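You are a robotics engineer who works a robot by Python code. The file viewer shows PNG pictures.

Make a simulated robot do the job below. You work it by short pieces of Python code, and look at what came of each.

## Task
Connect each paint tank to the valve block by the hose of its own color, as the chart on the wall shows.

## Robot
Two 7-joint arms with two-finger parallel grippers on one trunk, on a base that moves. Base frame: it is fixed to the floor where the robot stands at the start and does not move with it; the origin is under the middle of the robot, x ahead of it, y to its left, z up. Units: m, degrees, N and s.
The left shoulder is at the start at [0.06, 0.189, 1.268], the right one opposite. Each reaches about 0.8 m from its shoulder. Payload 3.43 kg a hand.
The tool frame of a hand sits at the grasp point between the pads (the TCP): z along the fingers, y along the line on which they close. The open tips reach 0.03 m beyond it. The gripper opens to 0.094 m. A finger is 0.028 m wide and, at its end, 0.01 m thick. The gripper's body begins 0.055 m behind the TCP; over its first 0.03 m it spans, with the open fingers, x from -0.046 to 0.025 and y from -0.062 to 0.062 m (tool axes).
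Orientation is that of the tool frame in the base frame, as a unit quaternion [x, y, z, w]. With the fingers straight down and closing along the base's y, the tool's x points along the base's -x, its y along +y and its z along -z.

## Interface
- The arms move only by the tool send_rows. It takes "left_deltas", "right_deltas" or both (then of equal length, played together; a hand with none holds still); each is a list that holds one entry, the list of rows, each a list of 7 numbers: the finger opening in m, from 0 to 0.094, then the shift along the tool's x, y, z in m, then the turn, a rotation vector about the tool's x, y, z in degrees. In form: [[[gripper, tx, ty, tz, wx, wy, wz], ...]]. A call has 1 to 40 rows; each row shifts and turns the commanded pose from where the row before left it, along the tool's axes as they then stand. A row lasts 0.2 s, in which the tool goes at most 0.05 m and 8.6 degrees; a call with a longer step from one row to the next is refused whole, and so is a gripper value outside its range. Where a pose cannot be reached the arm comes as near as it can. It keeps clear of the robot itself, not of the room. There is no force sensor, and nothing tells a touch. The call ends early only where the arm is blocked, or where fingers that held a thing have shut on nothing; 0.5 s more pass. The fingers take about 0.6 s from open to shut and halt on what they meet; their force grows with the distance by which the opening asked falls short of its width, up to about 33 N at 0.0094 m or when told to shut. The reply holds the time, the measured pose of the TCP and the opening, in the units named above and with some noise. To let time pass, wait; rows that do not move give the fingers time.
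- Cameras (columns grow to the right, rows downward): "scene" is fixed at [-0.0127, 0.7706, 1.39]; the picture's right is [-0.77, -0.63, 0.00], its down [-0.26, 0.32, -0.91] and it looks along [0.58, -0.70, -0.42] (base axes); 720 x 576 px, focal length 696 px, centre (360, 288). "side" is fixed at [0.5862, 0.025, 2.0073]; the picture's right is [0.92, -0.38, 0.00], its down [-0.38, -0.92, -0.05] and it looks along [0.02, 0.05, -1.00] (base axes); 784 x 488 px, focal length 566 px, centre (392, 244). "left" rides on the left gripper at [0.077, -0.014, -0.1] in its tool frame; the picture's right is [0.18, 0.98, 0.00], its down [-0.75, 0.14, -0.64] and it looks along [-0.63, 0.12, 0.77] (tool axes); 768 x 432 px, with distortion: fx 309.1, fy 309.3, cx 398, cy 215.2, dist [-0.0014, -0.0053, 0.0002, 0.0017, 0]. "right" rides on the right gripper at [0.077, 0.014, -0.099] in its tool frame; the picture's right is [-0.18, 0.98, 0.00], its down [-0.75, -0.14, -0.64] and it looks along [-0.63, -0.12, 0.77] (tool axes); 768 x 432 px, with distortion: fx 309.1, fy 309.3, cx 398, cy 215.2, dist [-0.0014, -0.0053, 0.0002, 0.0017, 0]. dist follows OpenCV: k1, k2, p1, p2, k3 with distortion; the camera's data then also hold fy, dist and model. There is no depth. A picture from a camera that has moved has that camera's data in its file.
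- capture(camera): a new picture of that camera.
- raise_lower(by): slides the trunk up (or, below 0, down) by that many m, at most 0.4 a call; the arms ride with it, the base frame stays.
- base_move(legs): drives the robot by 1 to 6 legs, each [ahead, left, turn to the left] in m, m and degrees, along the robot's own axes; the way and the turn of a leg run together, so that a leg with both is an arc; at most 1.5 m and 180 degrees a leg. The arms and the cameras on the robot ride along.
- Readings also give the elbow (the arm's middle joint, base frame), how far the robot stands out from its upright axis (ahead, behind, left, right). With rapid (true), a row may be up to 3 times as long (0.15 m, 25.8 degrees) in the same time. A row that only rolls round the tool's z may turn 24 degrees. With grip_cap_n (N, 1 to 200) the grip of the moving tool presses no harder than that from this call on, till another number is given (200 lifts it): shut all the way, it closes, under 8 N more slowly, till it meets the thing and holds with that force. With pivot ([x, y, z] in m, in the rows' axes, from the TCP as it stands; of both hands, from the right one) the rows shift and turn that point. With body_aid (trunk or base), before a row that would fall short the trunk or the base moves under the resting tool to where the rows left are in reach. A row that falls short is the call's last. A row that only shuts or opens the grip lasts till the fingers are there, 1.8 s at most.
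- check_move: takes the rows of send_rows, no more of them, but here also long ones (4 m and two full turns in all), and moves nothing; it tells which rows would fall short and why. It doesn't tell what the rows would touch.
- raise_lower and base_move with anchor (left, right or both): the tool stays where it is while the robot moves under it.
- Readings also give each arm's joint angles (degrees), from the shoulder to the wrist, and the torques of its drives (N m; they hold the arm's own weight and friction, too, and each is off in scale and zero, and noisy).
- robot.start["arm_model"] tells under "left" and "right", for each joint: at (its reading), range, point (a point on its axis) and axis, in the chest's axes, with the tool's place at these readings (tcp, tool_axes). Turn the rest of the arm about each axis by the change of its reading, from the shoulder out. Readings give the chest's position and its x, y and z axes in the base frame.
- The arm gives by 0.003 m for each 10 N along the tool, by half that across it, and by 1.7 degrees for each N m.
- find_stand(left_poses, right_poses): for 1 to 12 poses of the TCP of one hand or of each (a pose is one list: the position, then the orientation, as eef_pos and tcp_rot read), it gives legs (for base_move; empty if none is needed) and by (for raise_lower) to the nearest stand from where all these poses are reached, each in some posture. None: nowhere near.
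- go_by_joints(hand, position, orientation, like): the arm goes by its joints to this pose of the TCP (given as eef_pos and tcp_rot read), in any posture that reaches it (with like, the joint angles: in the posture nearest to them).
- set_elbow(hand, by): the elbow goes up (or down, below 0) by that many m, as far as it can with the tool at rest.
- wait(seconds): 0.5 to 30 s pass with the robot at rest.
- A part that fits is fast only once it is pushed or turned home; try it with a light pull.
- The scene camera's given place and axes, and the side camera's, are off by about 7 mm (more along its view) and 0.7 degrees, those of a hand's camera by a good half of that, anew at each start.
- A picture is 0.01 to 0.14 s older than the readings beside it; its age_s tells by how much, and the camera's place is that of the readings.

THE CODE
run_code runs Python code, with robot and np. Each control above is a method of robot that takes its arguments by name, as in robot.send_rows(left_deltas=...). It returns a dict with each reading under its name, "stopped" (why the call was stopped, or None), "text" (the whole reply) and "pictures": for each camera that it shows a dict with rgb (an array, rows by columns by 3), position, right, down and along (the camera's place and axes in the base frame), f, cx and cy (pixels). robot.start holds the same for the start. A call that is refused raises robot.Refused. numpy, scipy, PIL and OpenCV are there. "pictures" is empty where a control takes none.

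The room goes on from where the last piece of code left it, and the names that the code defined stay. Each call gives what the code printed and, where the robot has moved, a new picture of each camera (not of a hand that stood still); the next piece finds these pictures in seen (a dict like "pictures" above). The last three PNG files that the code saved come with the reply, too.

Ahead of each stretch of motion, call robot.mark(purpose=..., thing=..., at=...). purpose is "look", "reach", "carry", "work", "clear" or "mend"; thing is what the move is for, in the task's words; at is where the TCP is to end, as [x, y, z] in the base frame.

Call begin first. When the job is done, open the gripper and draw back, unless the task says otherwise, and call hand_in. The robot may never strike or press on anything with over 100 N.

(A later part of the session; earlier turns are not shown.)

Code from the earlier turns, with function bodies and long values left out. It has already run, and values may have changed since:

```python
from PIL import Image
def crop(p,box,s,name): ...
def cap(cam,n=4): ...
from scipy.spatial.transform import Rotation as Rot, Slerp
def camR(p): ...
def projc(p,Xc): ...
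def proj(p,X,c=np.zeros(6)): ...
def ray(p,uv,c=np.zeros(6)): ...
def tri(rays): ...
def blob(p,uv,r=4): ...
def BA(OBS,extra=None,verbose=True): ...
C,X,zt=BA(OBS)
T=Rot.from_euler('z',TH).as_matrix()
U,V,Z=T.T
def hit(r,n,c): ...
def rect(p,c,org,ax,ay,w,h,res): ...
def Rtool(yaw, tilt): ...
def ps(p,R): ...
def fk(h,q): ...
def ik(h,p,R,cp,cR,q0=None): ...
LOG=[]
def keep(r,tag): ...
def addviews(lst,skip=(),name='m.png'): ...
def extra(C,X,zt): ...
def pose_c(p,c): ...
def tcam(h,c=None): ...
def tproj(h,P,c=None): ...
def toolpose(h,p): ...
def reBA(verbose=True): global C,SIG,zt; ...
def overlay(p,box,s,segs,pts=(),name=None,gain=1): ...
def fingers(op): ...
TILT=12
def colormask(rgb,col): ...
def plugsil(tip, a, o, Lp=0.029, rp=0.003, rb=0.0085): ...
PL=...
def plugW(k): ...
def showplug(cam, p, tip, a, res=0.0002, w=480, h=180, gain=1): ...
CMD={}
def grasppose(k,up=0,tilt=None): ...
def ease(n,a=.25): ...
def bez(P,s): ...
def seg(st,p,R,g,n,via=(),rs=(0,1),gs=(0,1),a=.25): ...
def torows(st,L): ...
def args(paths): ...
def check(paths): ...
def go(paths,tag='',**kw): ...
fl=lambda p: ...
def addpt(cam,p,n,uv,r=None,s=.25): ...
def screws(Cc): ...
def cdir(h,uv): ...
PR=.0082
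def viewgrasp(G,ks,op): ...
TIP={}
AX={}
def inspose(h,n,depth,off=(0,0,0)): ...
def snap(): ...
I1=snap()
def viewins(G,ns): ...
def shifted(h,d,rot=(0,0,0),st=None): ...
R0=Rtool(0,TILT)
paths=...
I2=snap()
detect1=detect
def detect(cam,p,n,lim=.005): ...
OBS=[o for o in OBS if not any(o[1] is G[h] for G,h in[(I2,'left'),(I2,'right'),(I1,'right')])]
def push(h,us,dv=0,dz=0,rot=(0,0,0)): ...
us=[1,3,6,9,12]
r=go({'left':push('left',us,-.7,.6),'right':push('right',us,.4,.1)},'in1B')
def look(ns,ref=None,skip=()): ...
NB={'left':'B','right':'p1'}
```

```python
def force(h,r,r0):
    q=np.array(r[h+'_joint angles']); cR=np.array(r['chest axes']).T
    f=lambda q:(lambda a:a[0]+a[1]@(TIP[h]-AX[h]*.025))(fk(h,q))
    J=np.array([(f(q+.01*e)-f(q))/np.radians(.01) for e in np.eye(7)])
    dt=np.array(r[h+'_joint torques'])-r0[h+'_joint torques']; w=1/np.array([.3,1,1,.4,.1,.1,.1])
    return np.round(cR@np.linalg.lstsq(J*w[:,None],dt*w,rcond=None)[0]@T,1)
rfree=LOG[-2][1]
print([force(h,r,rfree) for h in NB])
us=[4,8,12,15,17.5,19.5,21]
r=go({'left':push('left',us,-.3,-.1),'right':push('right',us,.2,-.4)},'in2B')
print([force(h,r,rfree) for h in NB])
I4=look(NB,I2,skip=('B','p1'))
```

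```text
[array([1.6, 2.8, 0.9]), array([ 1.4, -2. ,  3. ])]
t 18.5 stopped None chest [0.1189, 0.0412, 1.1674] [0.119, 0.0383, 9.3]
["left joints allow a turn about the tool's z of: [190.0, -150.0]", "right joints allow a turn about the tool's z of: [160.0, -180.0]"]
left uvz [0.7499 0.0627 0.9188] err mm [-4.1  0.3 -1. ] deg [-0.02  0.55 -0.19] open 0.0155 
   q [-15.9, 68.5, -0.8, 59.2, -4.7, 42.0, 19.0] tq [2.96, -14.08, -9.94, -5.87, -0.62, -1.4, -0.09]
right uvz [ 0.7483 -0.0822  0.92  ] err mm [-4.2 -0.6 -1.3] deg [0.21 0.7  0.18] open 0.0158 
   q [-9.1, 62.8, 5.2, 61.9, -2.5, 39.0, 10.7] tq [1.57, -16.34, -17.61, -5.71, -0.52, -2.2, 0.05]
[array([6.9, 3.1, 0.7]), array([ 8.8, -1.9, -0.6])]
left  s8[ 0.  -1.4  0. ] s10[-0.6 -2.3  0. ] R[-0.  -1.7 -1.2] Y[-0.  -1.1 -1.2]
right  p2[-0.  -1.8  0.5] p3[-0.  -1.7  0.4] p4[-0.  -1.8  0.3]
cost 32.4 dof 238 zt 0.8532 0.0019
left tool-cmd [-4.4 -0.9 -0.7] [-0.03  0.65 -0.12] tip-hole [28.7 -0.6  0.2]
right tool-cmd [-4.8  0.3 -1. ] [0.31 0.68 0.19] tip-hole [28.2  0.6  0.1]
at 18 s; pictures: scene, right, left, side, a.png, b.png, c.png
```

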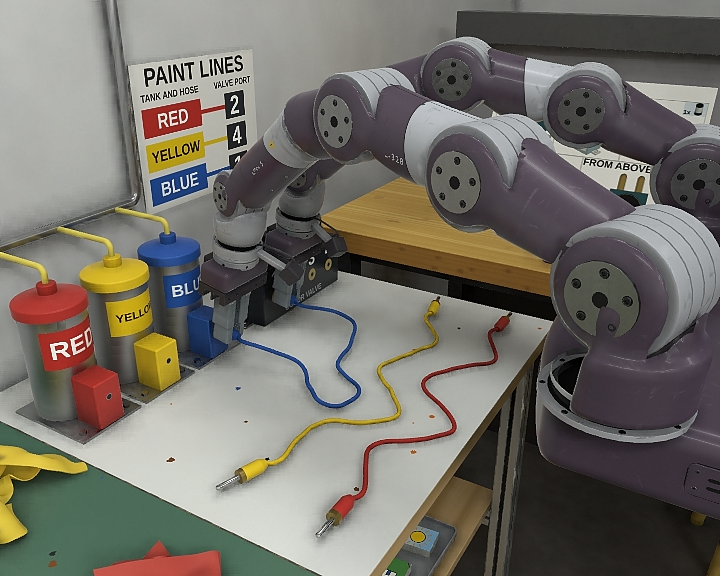

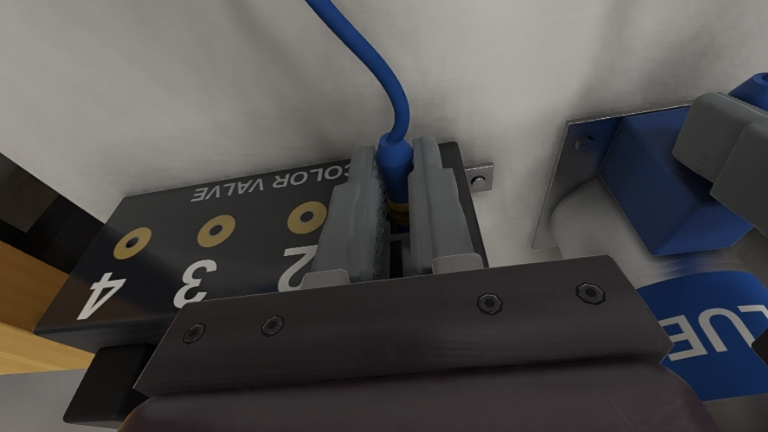

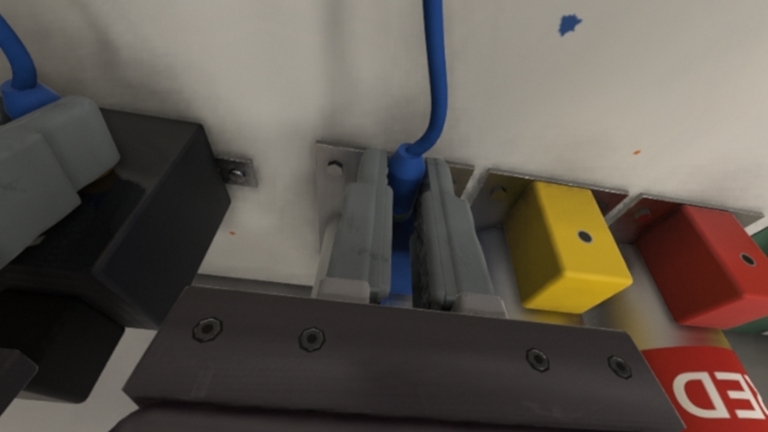

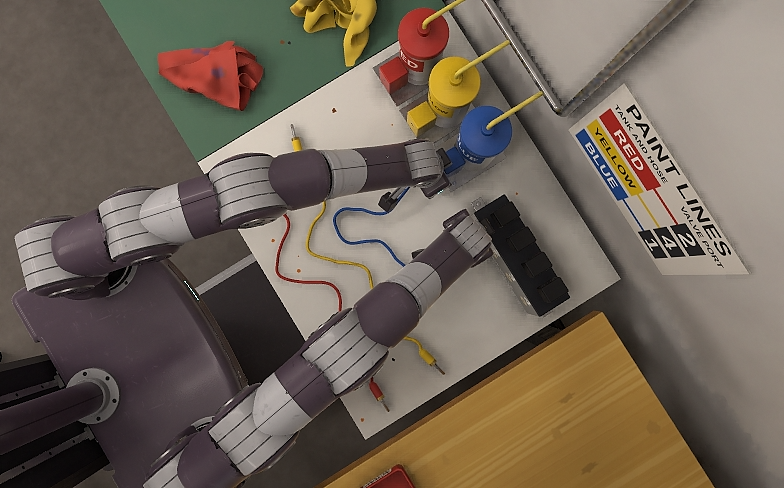

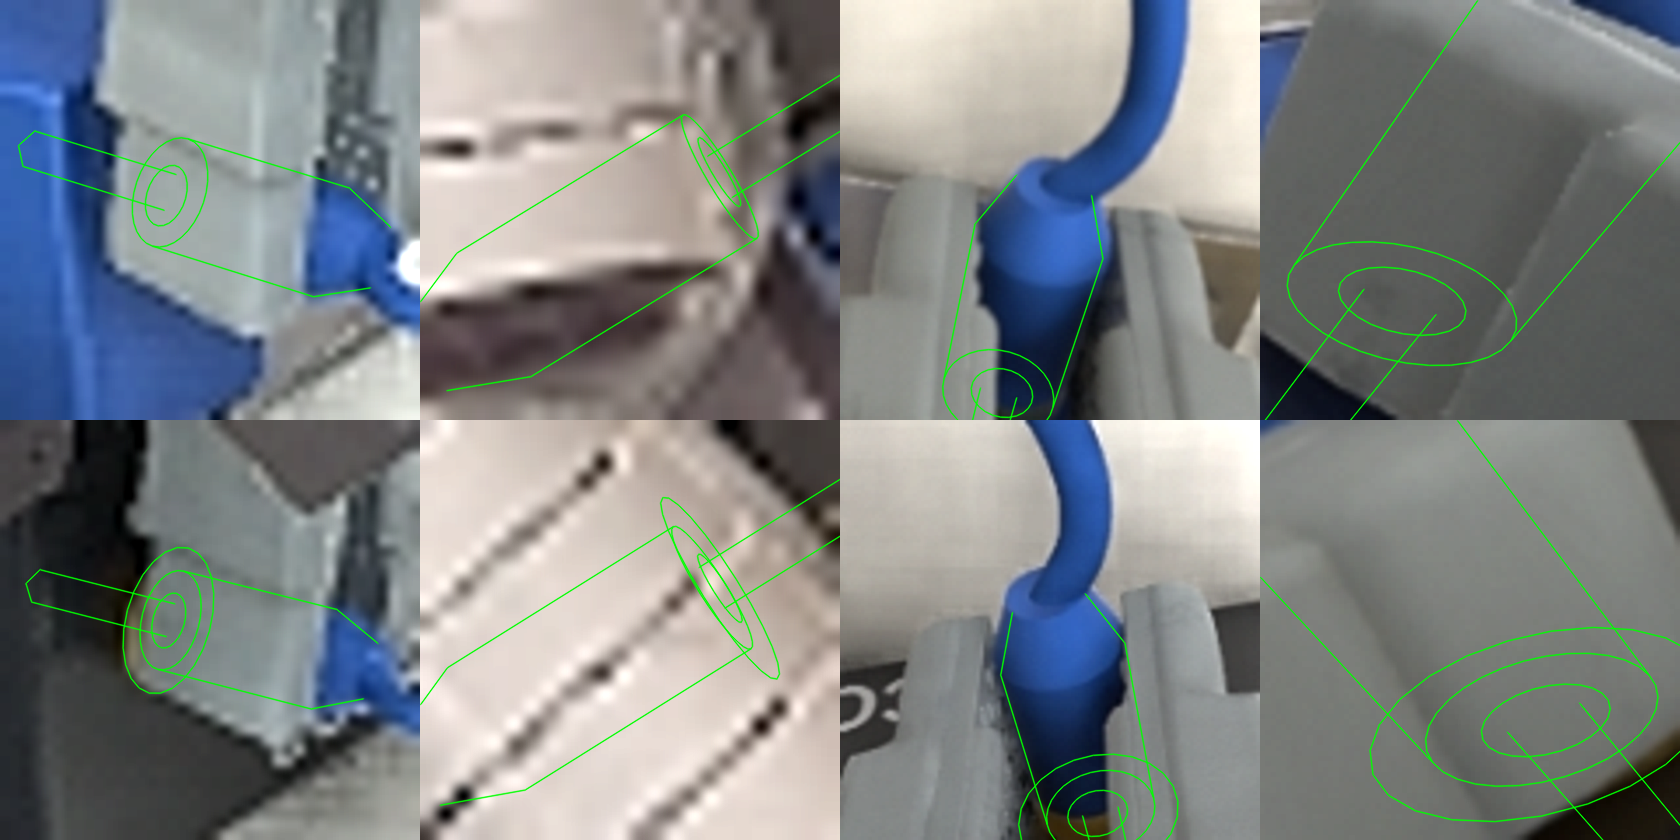

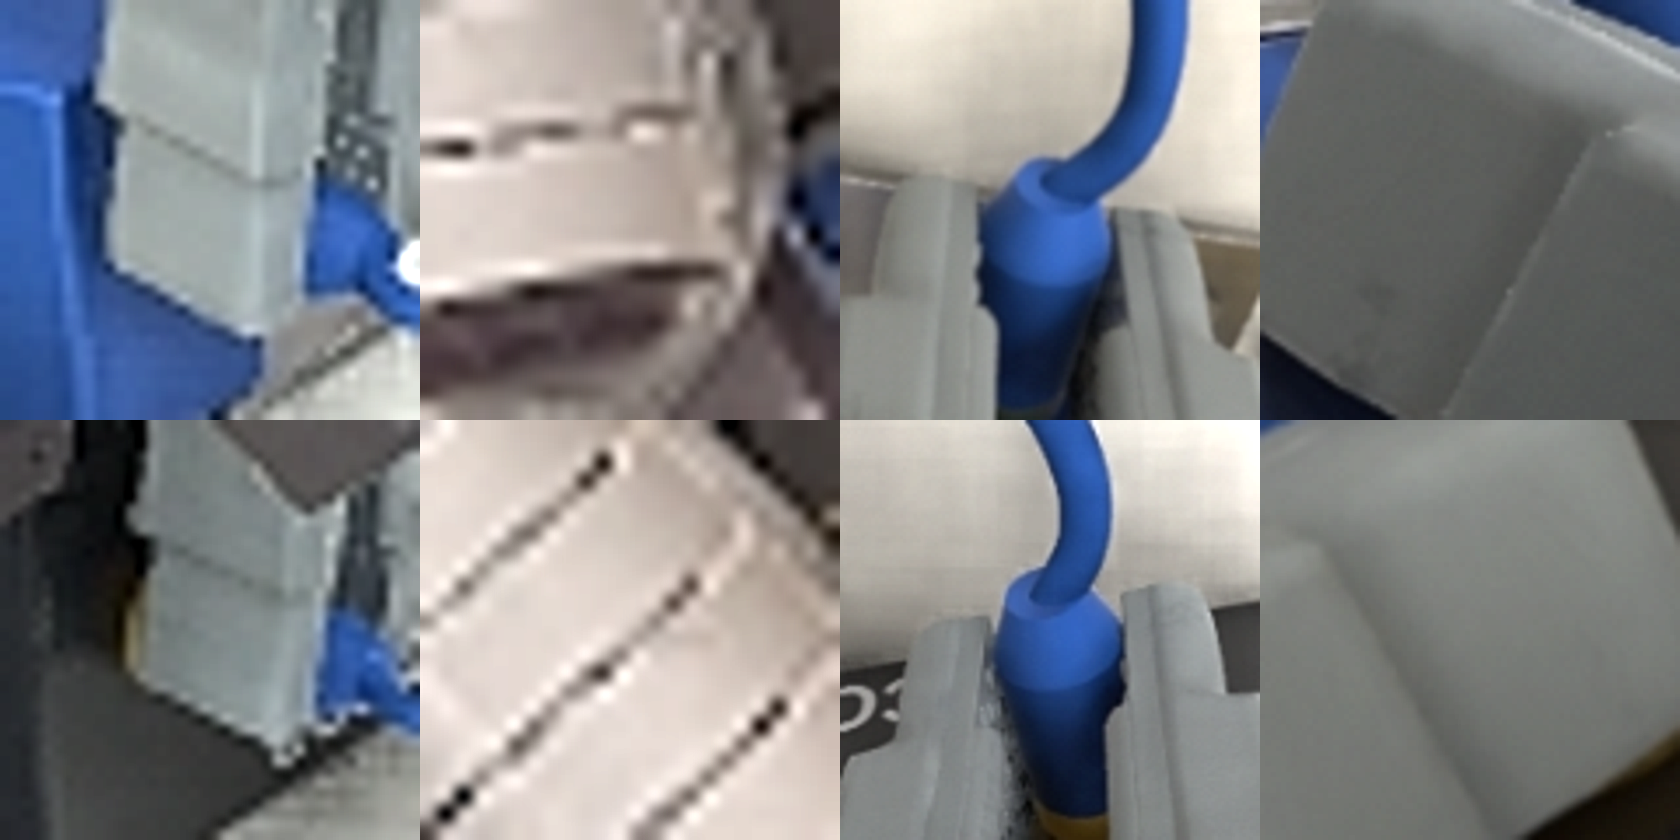

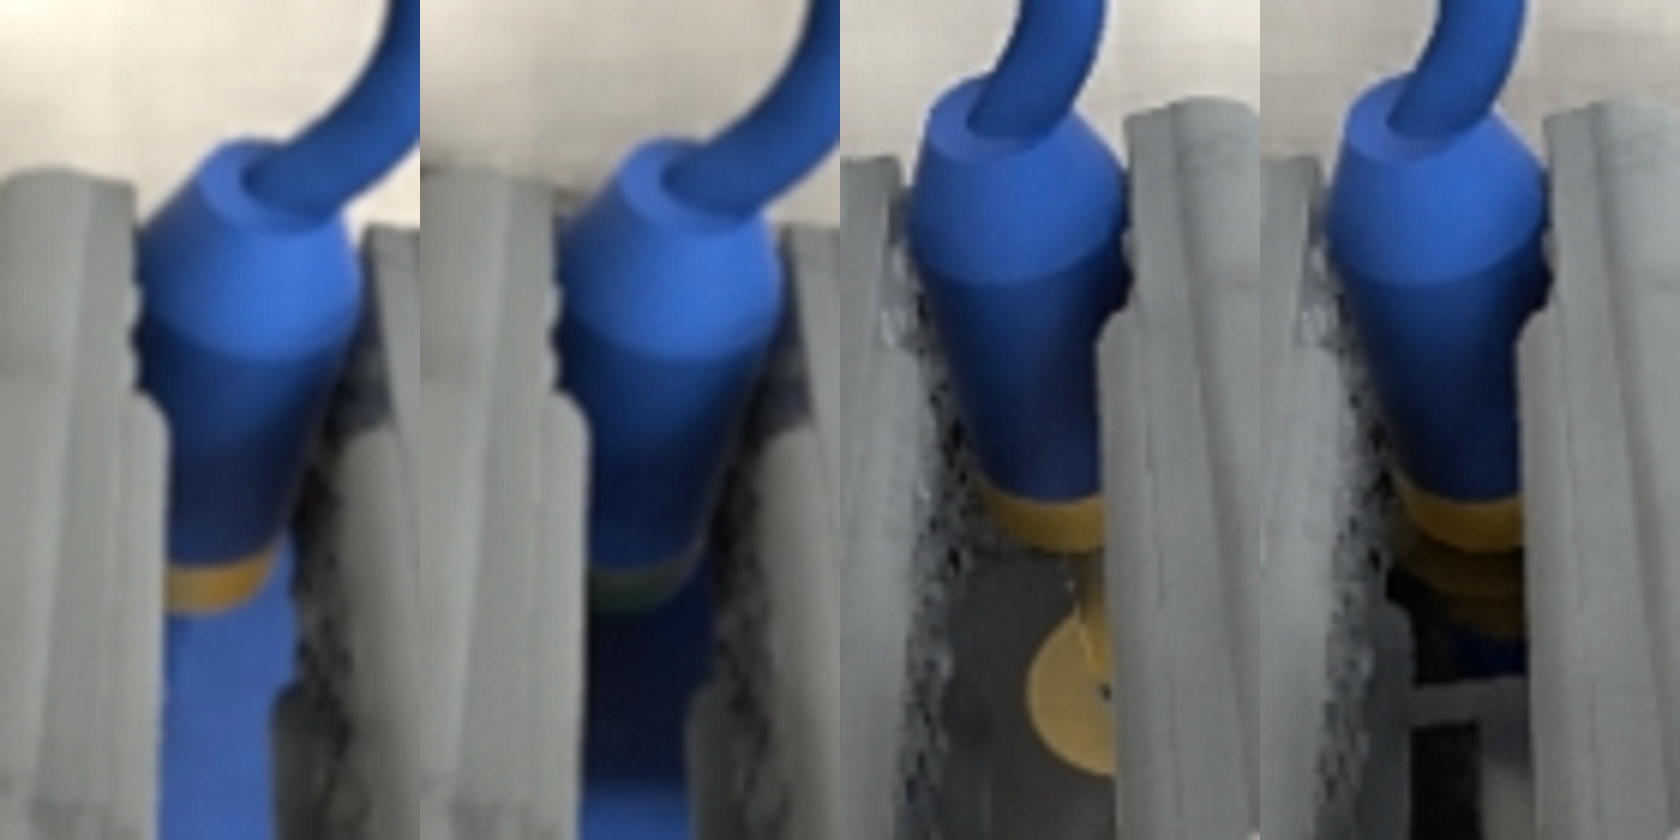

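```python
us=[2,4,5]
r=go({'left':push('left',us,-.3,0),'right':push('right',us,.2,0)},'in3B')
print([force(h,r,rfree) for h in NB])
def quick(ns,refs,skip=()):
    G=snap(); addviews([(h,G[h]) for h in('left','right')],skip=skip,name=None); reBA(False)
    for h,n in ns.items():
        for g in refs+[G]:
            o,R=toolpose(h,g[h]); print(h,'tip-hole',np.round((o+R@TIP[h]-X[n])@T*1e3,1))
    Image.fromarray(np.vstack([np.hstack([overlay(g[h],(300,120,500,280),3,[],gain=2.2) for g in refs[-2:]+[G]]) for h in ns])).save('c.png')
    return G
I5=quick(NB,[I4],skip=('B','p1'))
```

```text
t 19.3 stopped None chest [0.1173, 0.0417, 1.1673] [0.1189, 0.0383, 9.3]
["left joints allow a turn about the tool's z of: [190.0, -150.0]", "right joints allow a turn about the tool's z of: [160.0, -180.0]"]
left uvz [0.7517 0.0616 0.9199] err mm [-7.2 -0.5  0.1] deg [0.09 0.88 0.05] open 0.0155 
   q [-15.8, 69.7, -1.4, 57.5, -4.6, 43.4, 18.9] tq [3.33, -14.94, -11.9, -8.4, -0.73, -2.41, -0.08]
right uvz [ 0.7512 -0.083   0.9207] err mm [-6.2 -1.6 -0.6] deg [0.22 0.81 0.18] open 0.0158 
   q [-9.0, 64.2, 4.5, 60.2, -2.3, 40.3, 10.4] tq [1.69, -17.4, -18.82, -6.0, -0.73, -2.33, 0.08]
[array([11.1,  2.5,  2.2]), array([ 9. , -2.5,  1.1])]
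left  s8[-0.3  1.3  0. ] s10[-0.1  1.4  0. ] R[-0.   1.5  0.1] Y[-0.   1.4 -0. ]
right  p2[0.  1.3 1.6] p3[0.  1.4 1.5] p4[-0.   1.5  1.4]
cost 35.4 dof 252 zt 0.8534 0.0019
left tip-hole [28.7 -0.6  0.1]
left tip-hole [30.  -0.6  0.2]
right tip-hole [28.2  0.7  0.1]
right tip-hole [31.3  0.9  0.2]
at 19 s; pictures: scene, right, side, c.png
```

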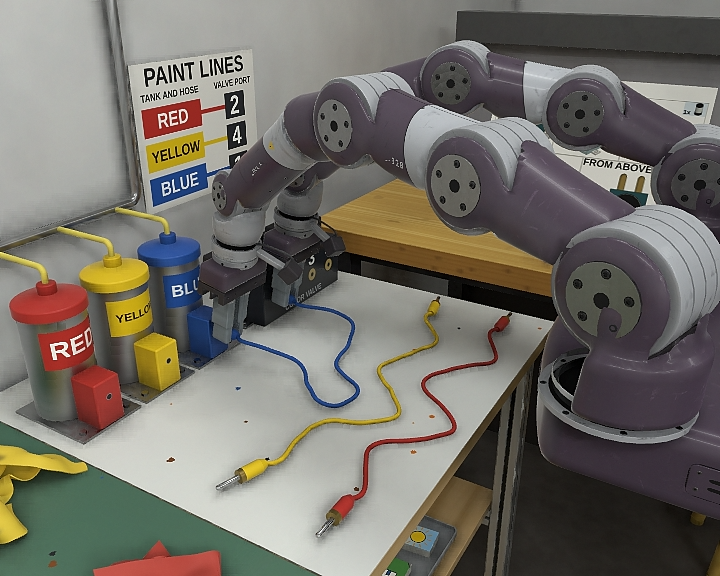

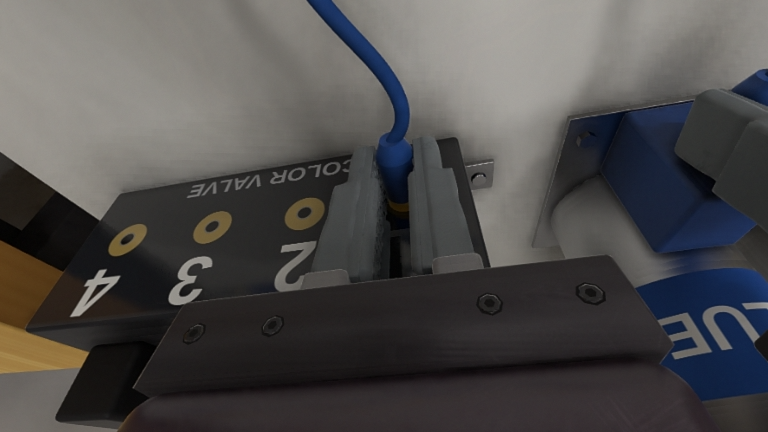

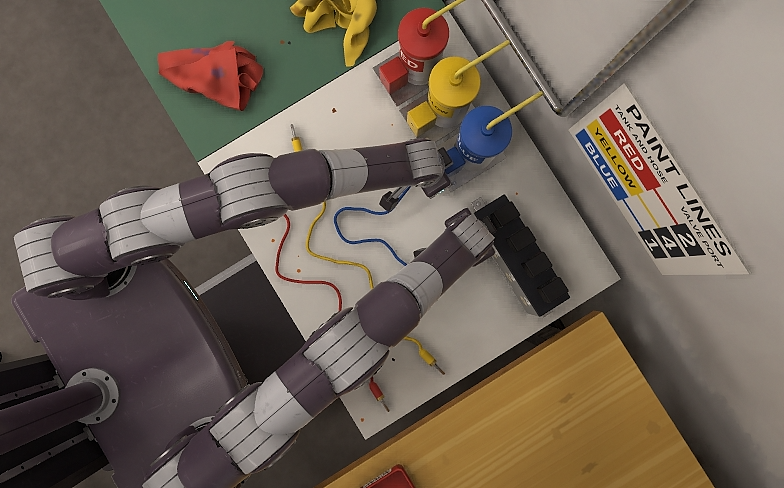

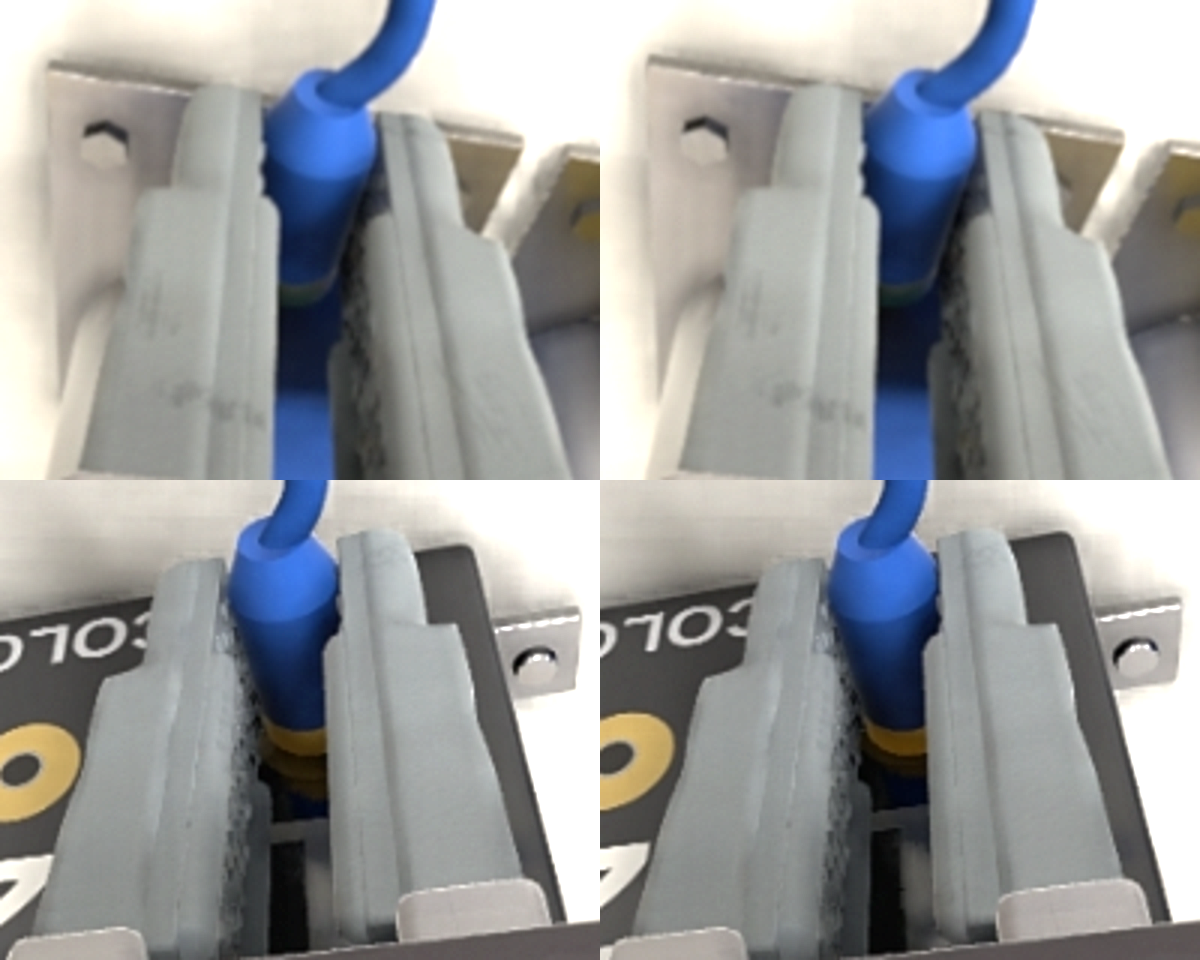

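```python
r=go({'left':push('left',[2,3.5,4.5]),'right':push('right',[2.5,4.5,5.5])},'in4B')
print([force(h,r,rfree) for h in NB])
I6=quick(NB,[I4,I5],skip=('B','p1'))
```

```text
t 20.2 stopped None chest [0.115, 0.0415, 1.168] [0.1188, 0.0382, 9.3]
["left joints allow a turn about the tool's z of: [190.0, -150.0]", "right joints allow a turn about the tool's z of: [160.0, -180.0]"]
left uvz [0.7518 0.0616 0.9201] err mm [-11.6  -0.4   0.3] deg [ 0.04  1.46 -0.07] open 0.0155 
   q [-15.6, 70.8, -1.9, 55.9, -4.2, 44.7, 18.3] tq [9.32, -16.43, -13.67, -10.7, -1.82, -3.53, -0.1]
right uvz [ 0.7513 -0.0831  0.9208] err mm [-11.6  -1.7  -0.5] deg [0.14 1.16 0.17] open 0.0158 
   q [-8.9, 65.3, 3.9, 58.8, -2.1, 41.5, 10.1] tq [3.15, -19.18, -22.24, -7.73, -1.35, -3.85, 0.08]
[array([18.8,  9.5,  2.5]), array([16.2, -4.4,  0.5])]
left  s8[-0.5  0.2  0. ] s10[-0.7  0.   0. ] R[ 0.   1.5 -0.8] Y[-0.   0.8 -0.6]
right  p2[-0.  -0.3  0.6] p3[-0.  -0.4  0.5] p4[ 0.  -0.6  0.5]
cost 36.3 dof 266 zt 0.8534 0.0019
left tip-hole [28.7 -0.6  0.1]
left tip-hole [30.  -0.6  0.2]
left tip-hole [30.1 -0.6  0.1]
right tip-hole [28.2  0.6  0.1]
right tip-hole [31.2  0.9  0.2]
right tip-hole [31.2  0.9  0.2]
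at 20 s; pictures: scene, side, c.png
```

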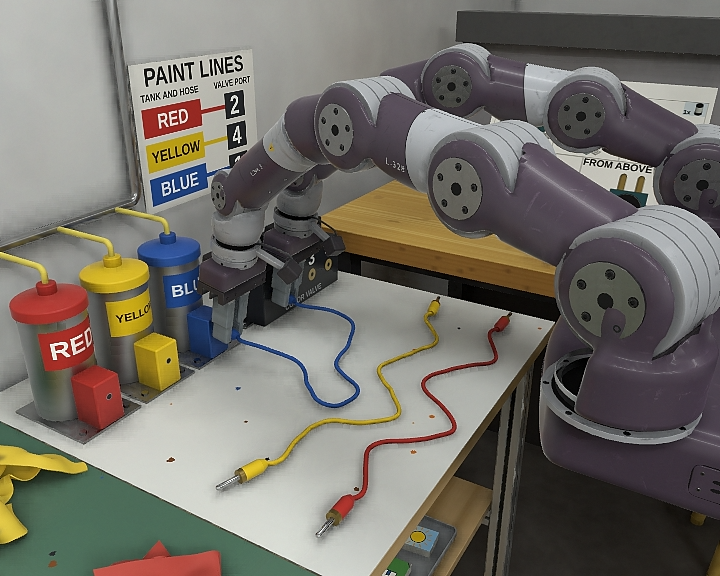

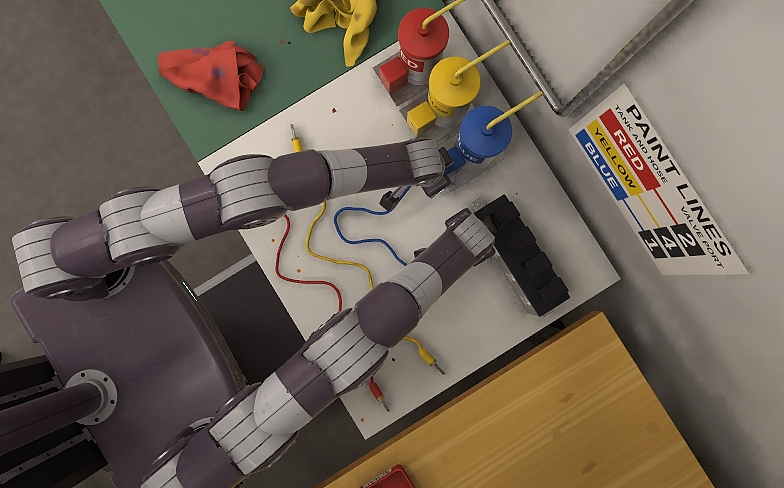

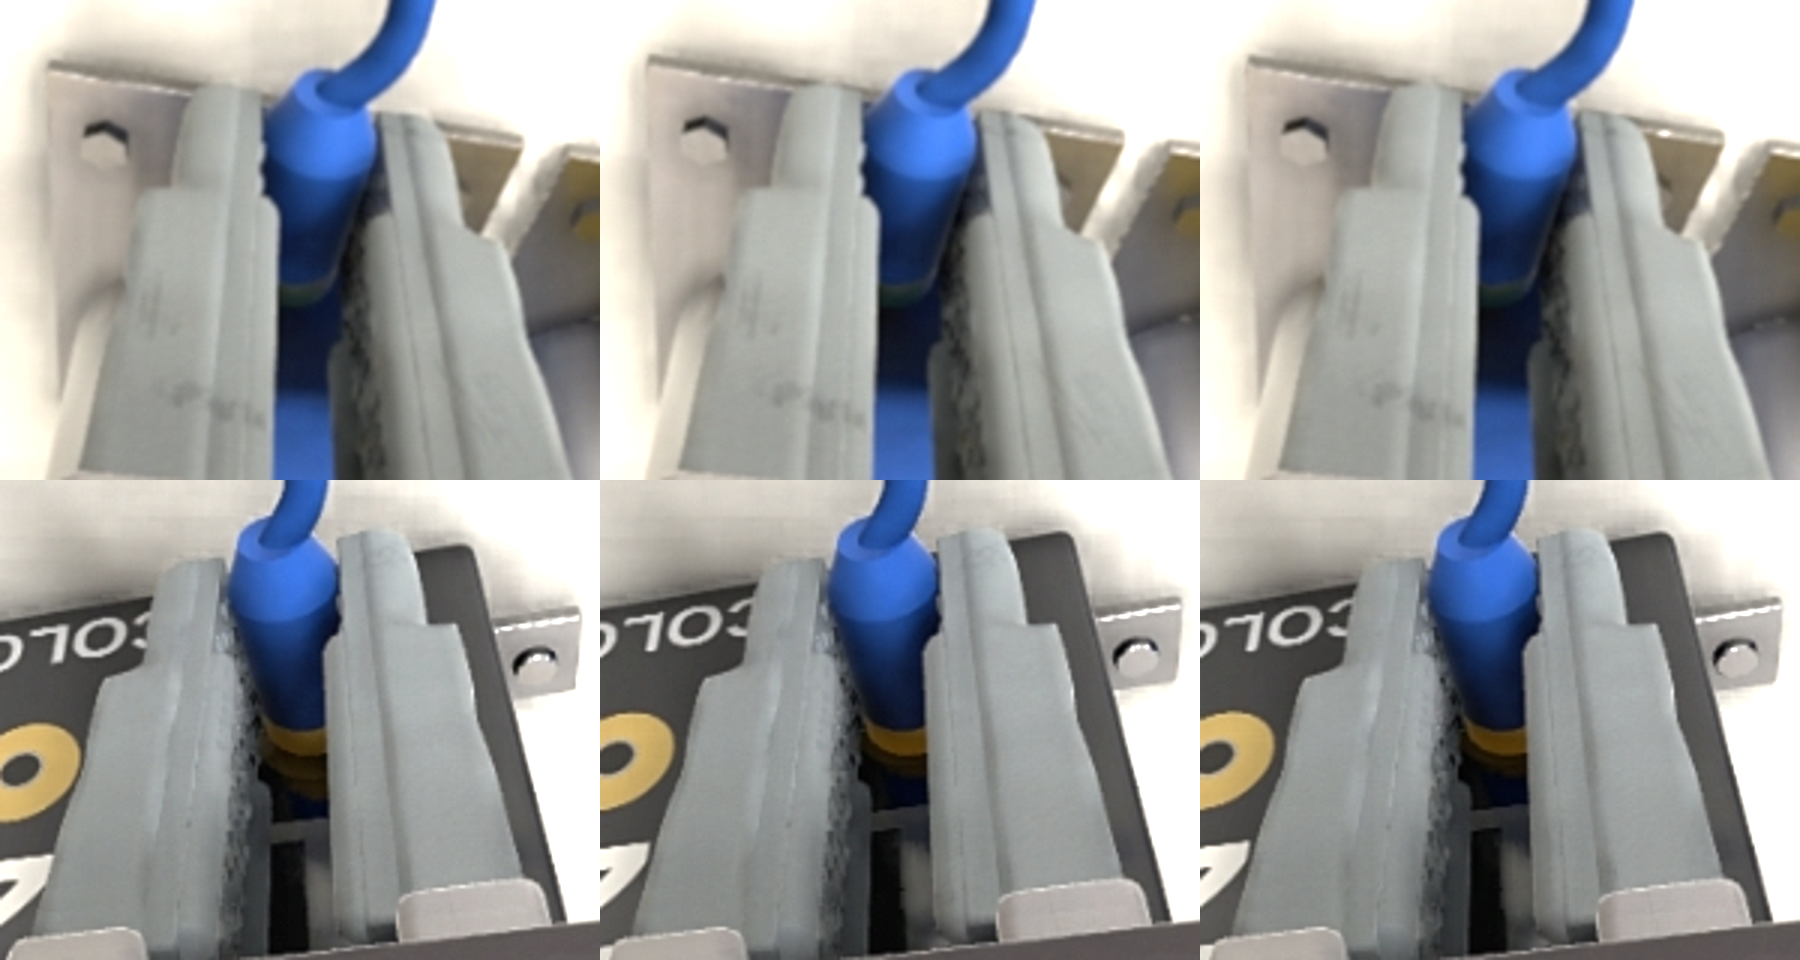

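```python
us=[-4,-8,-11,-12.5,-13.3]
r=go({'left':push('left',us,.3),'right':push('right',us,-.2)},'pullB')
print([force(h,r,rfree) for h in NB])
I7=quick(NB,[I5,I6],skip=('B','p1'))
```

```text
t 21.5 stopped None chest [0.1222, 0.042, 1.1683] [0.1193, 0.0383, 9.3]
["left joints allow a turn about the tool's z of: [190.0, -150.0]", "right joints allow a turn about the tool's z of: [160.0, -180.0]"]
left uvz [0.7515 0.0618 0.9194] err mm [ 1.3 -0.5 -0.4] deg [-0.16  0.43 -0.08] open 0.0155 
   q [-15.9, 67.2, -0.1, 60.6, -4.9, 40.6, 19.2] tq [1.23, -13.46, -8.63, -3.73, -0.39, -0.09, 0.01]
right uvz [ 0.751  -0.0831  0.9202] err mm [ 1.4 -1.6 -1.1] deg [0.3  0.34 0.19] open 0.0158 
   q [-9.0, 62.0, 5.6, 62.7, -2.4, 37.9, 10.5] tq [2.11, -15.64, -13.98, -3.73, -0.6, -0.47, 0.09]
[array([-0.2,  2.6,  2.3]), array([ 0.7, -4. ,  1.6])]
left  s8[-0.   0.1  0. ] s10[-0.1 -0.1  0. ] R[ 0.   0.1 -0.3] Y[-0.   0.2 -0.3]
right  p2[-0.   0.2 -0.2] p3[ 0.   0.2 -0.2] p4[ 0.   0.1 -0.3]
cost 36.6 dof 280 zt 0.8533 0.0019
left tip-hole [30.  -0.6  0.2]
left tip-hole [30.1 -0.6  0.2]
left tip-hole [30.  -0.6  0.4]
right tip-hole [31.2  0.9  0.3]
right tip-hole [31.2  0.9  0.2]
right tip-hole [31.2  0.8  0.4]
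at 21 s; pictures: scene, side, c.png
```

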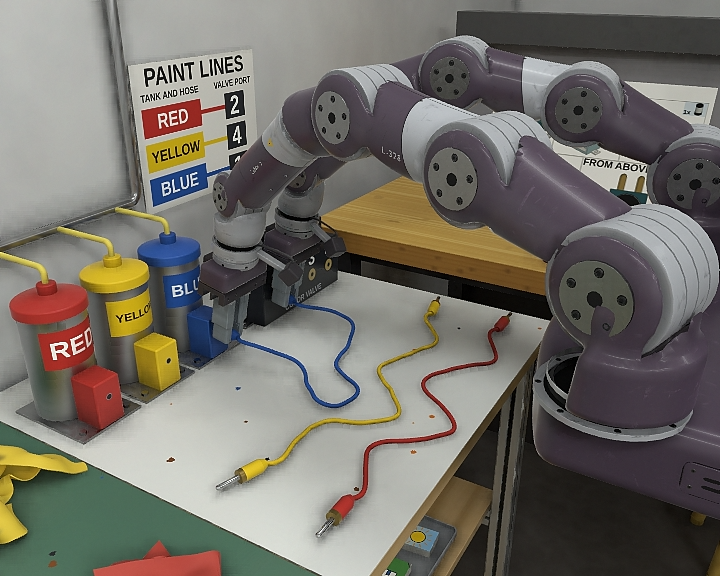

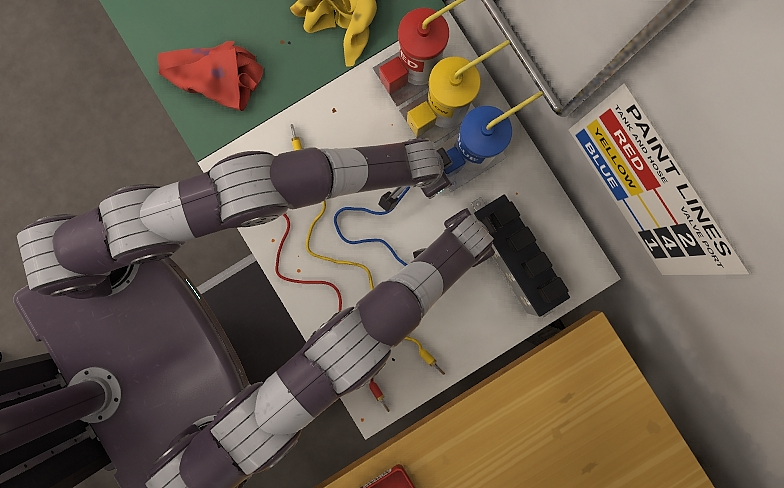

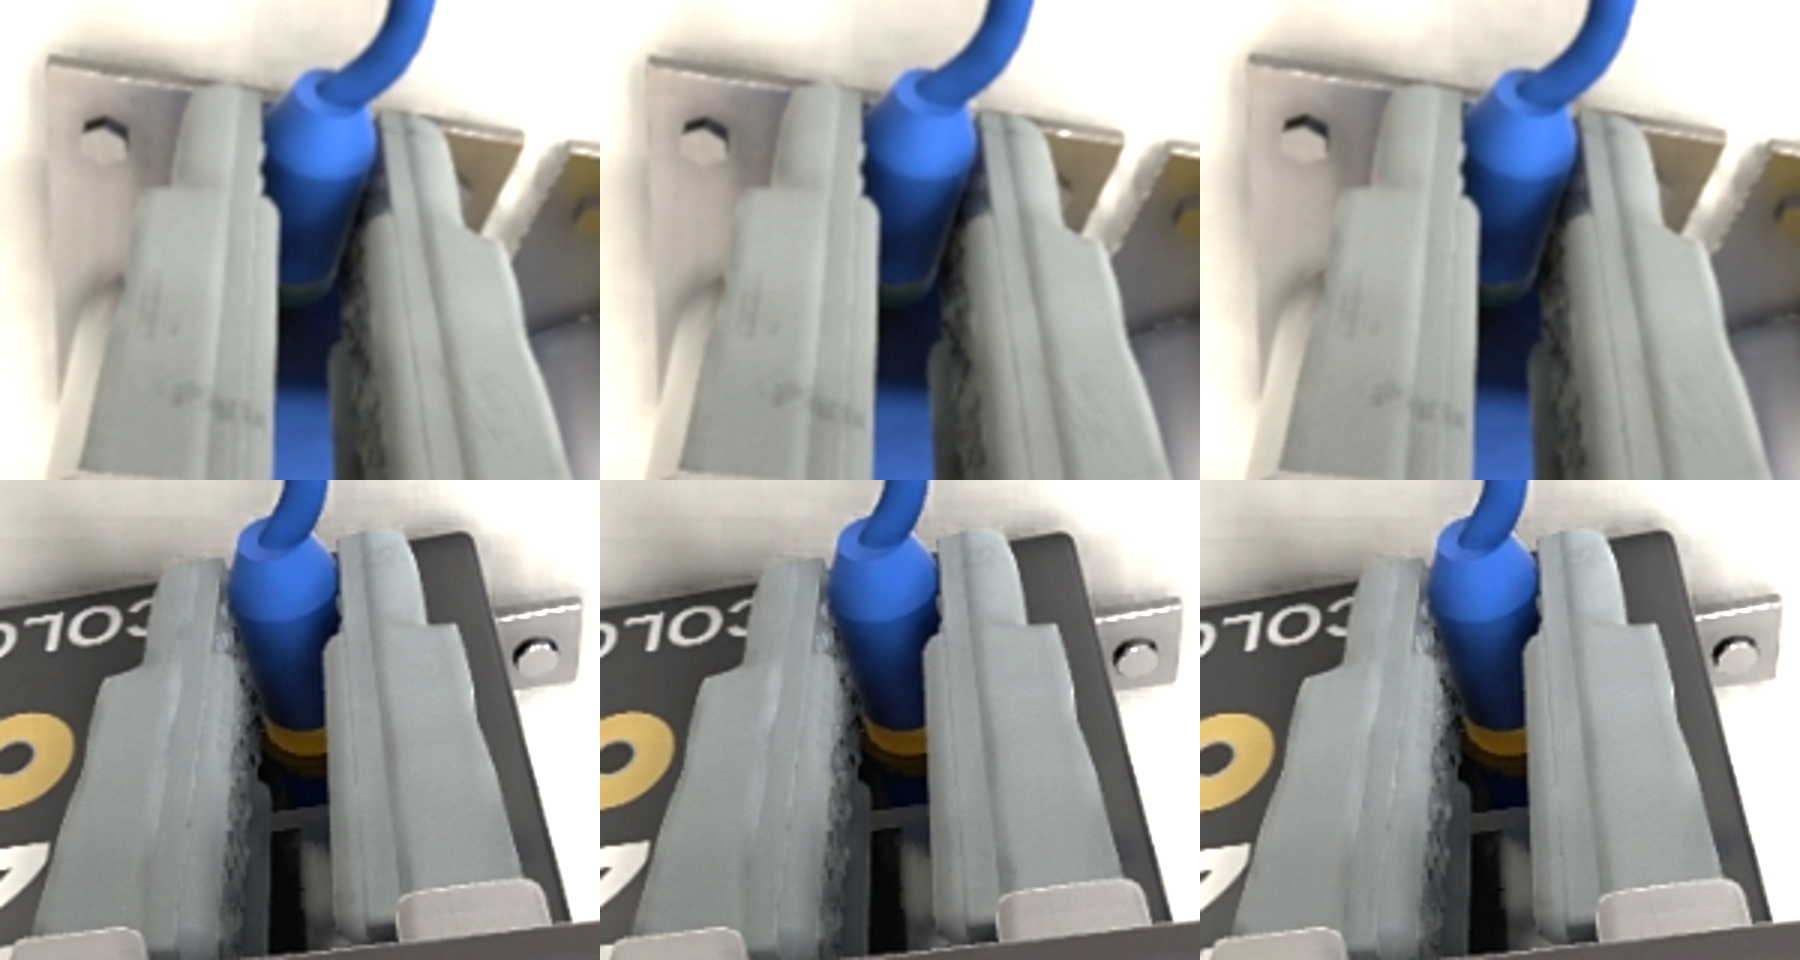

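```python
us=[-1.5,-2.5]
r=go({'left':push('left',us,-.3,-.3),'right':push('right',us,.4,-.3)},'pullB2')
print([force(h,r,rfree) for h in NB])
I8=quick(NB,[I6,I7],skip=('B','p1'))
# yellow plugs, as they lie now
for k,v in {'YL':[(292.5,123.5),(298,152)],'YR':[(444,374),(420,349.5)]}.items():
    q=[hit(ray(I8['side'],a,C['side']),Z,zt+PR)@T for a in v]; d=q[0]-q[1]; PL[k]=[q[0][0],q[0][1],np.degrees(np.arctan2(d[1],d[0]))]; print(k,PL[k])
def showlying(G,ks,cams=('side','scene'),name='a.png'):
    Image.fromarray(np.vstack([np.hstack([showplug(c if c!='hand' else h,G[c if c!='hand' else h],*plugW(k),res=.00016,w=560,h=240,gain=1.2) for c in cams]) for h,k in zip(('left','right'),ks)])).save(name)
showlying(I8,['YL','YR'])
```

```text
t 22.1 stopped None chest [0.124, 0.0441, 1.1666] [0.1191, 0.0383, 9.3]
["left joints allow a turn about the tool's z of: [190.0, -150.0]", "right joints allow a turn about the tool's z of: [160.0, -180.0]"]
left uvz [0.7505 0.0621 0.9182] err mm [ 2.8  0.  -1.3] deg [-0.09 -0.15 -0.08] open 0.0155 
   q [-16.1, 66.3, 0.4, 61.8, -5.4, 39.3, 19.9] tq [-1.56, -12.46, -7.68, -2.64, 0.13, 0.48, -0.03]
right uvz [ 0.7509 -0.0831  0.9202] err mm [ 3.8 -2.  -0.8] deg [0.28 0.11 0.19] open 0.0158 
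   q [-9.1, 61.3, 6.0, 63.5, -2.5, 37.2, 10.7] tq [1.45, -15.38, -12.84, -2.96, -0.39, 0.49, 0.08]
[array([-4.2, -0.8,  2.3]), array([-4.4, -3.6,  4.1])]
left  s8[0.2 1.2 0. ] s10[0.4 1.4 0. ] R[-0.   0.8  0.5] Y[-0.   0.8  0.5]
right  p2[0.  0.8 0.4] p3[0.  0.9 0.4] p4[0.  0.9 0.3]
cost 37.8 dof 294 zt 0.8534 0.0019
left tip-hole [30.1 -0.6  0.1]
left tip-hole [30.1 -0.6  0.3]
left tip-hole [30.1 -0.5  0.4]
right tip-hole [31.2  0.9  0.1]
right tip-hole [31.2  0.8  0.3]
right tip-hole [31.3  0.7  0.3]
YL [np.float64(0.5723420823955047), np.float64(0.30544176474744084), np.float64(69.63112494475062)]
YR [np.float64(0.5675155183574527), np.float64(-0.28837994262129146), np.float64(-77.11441911032358)]
at 22 s; pictures: scene, side, c.png, a.png
```

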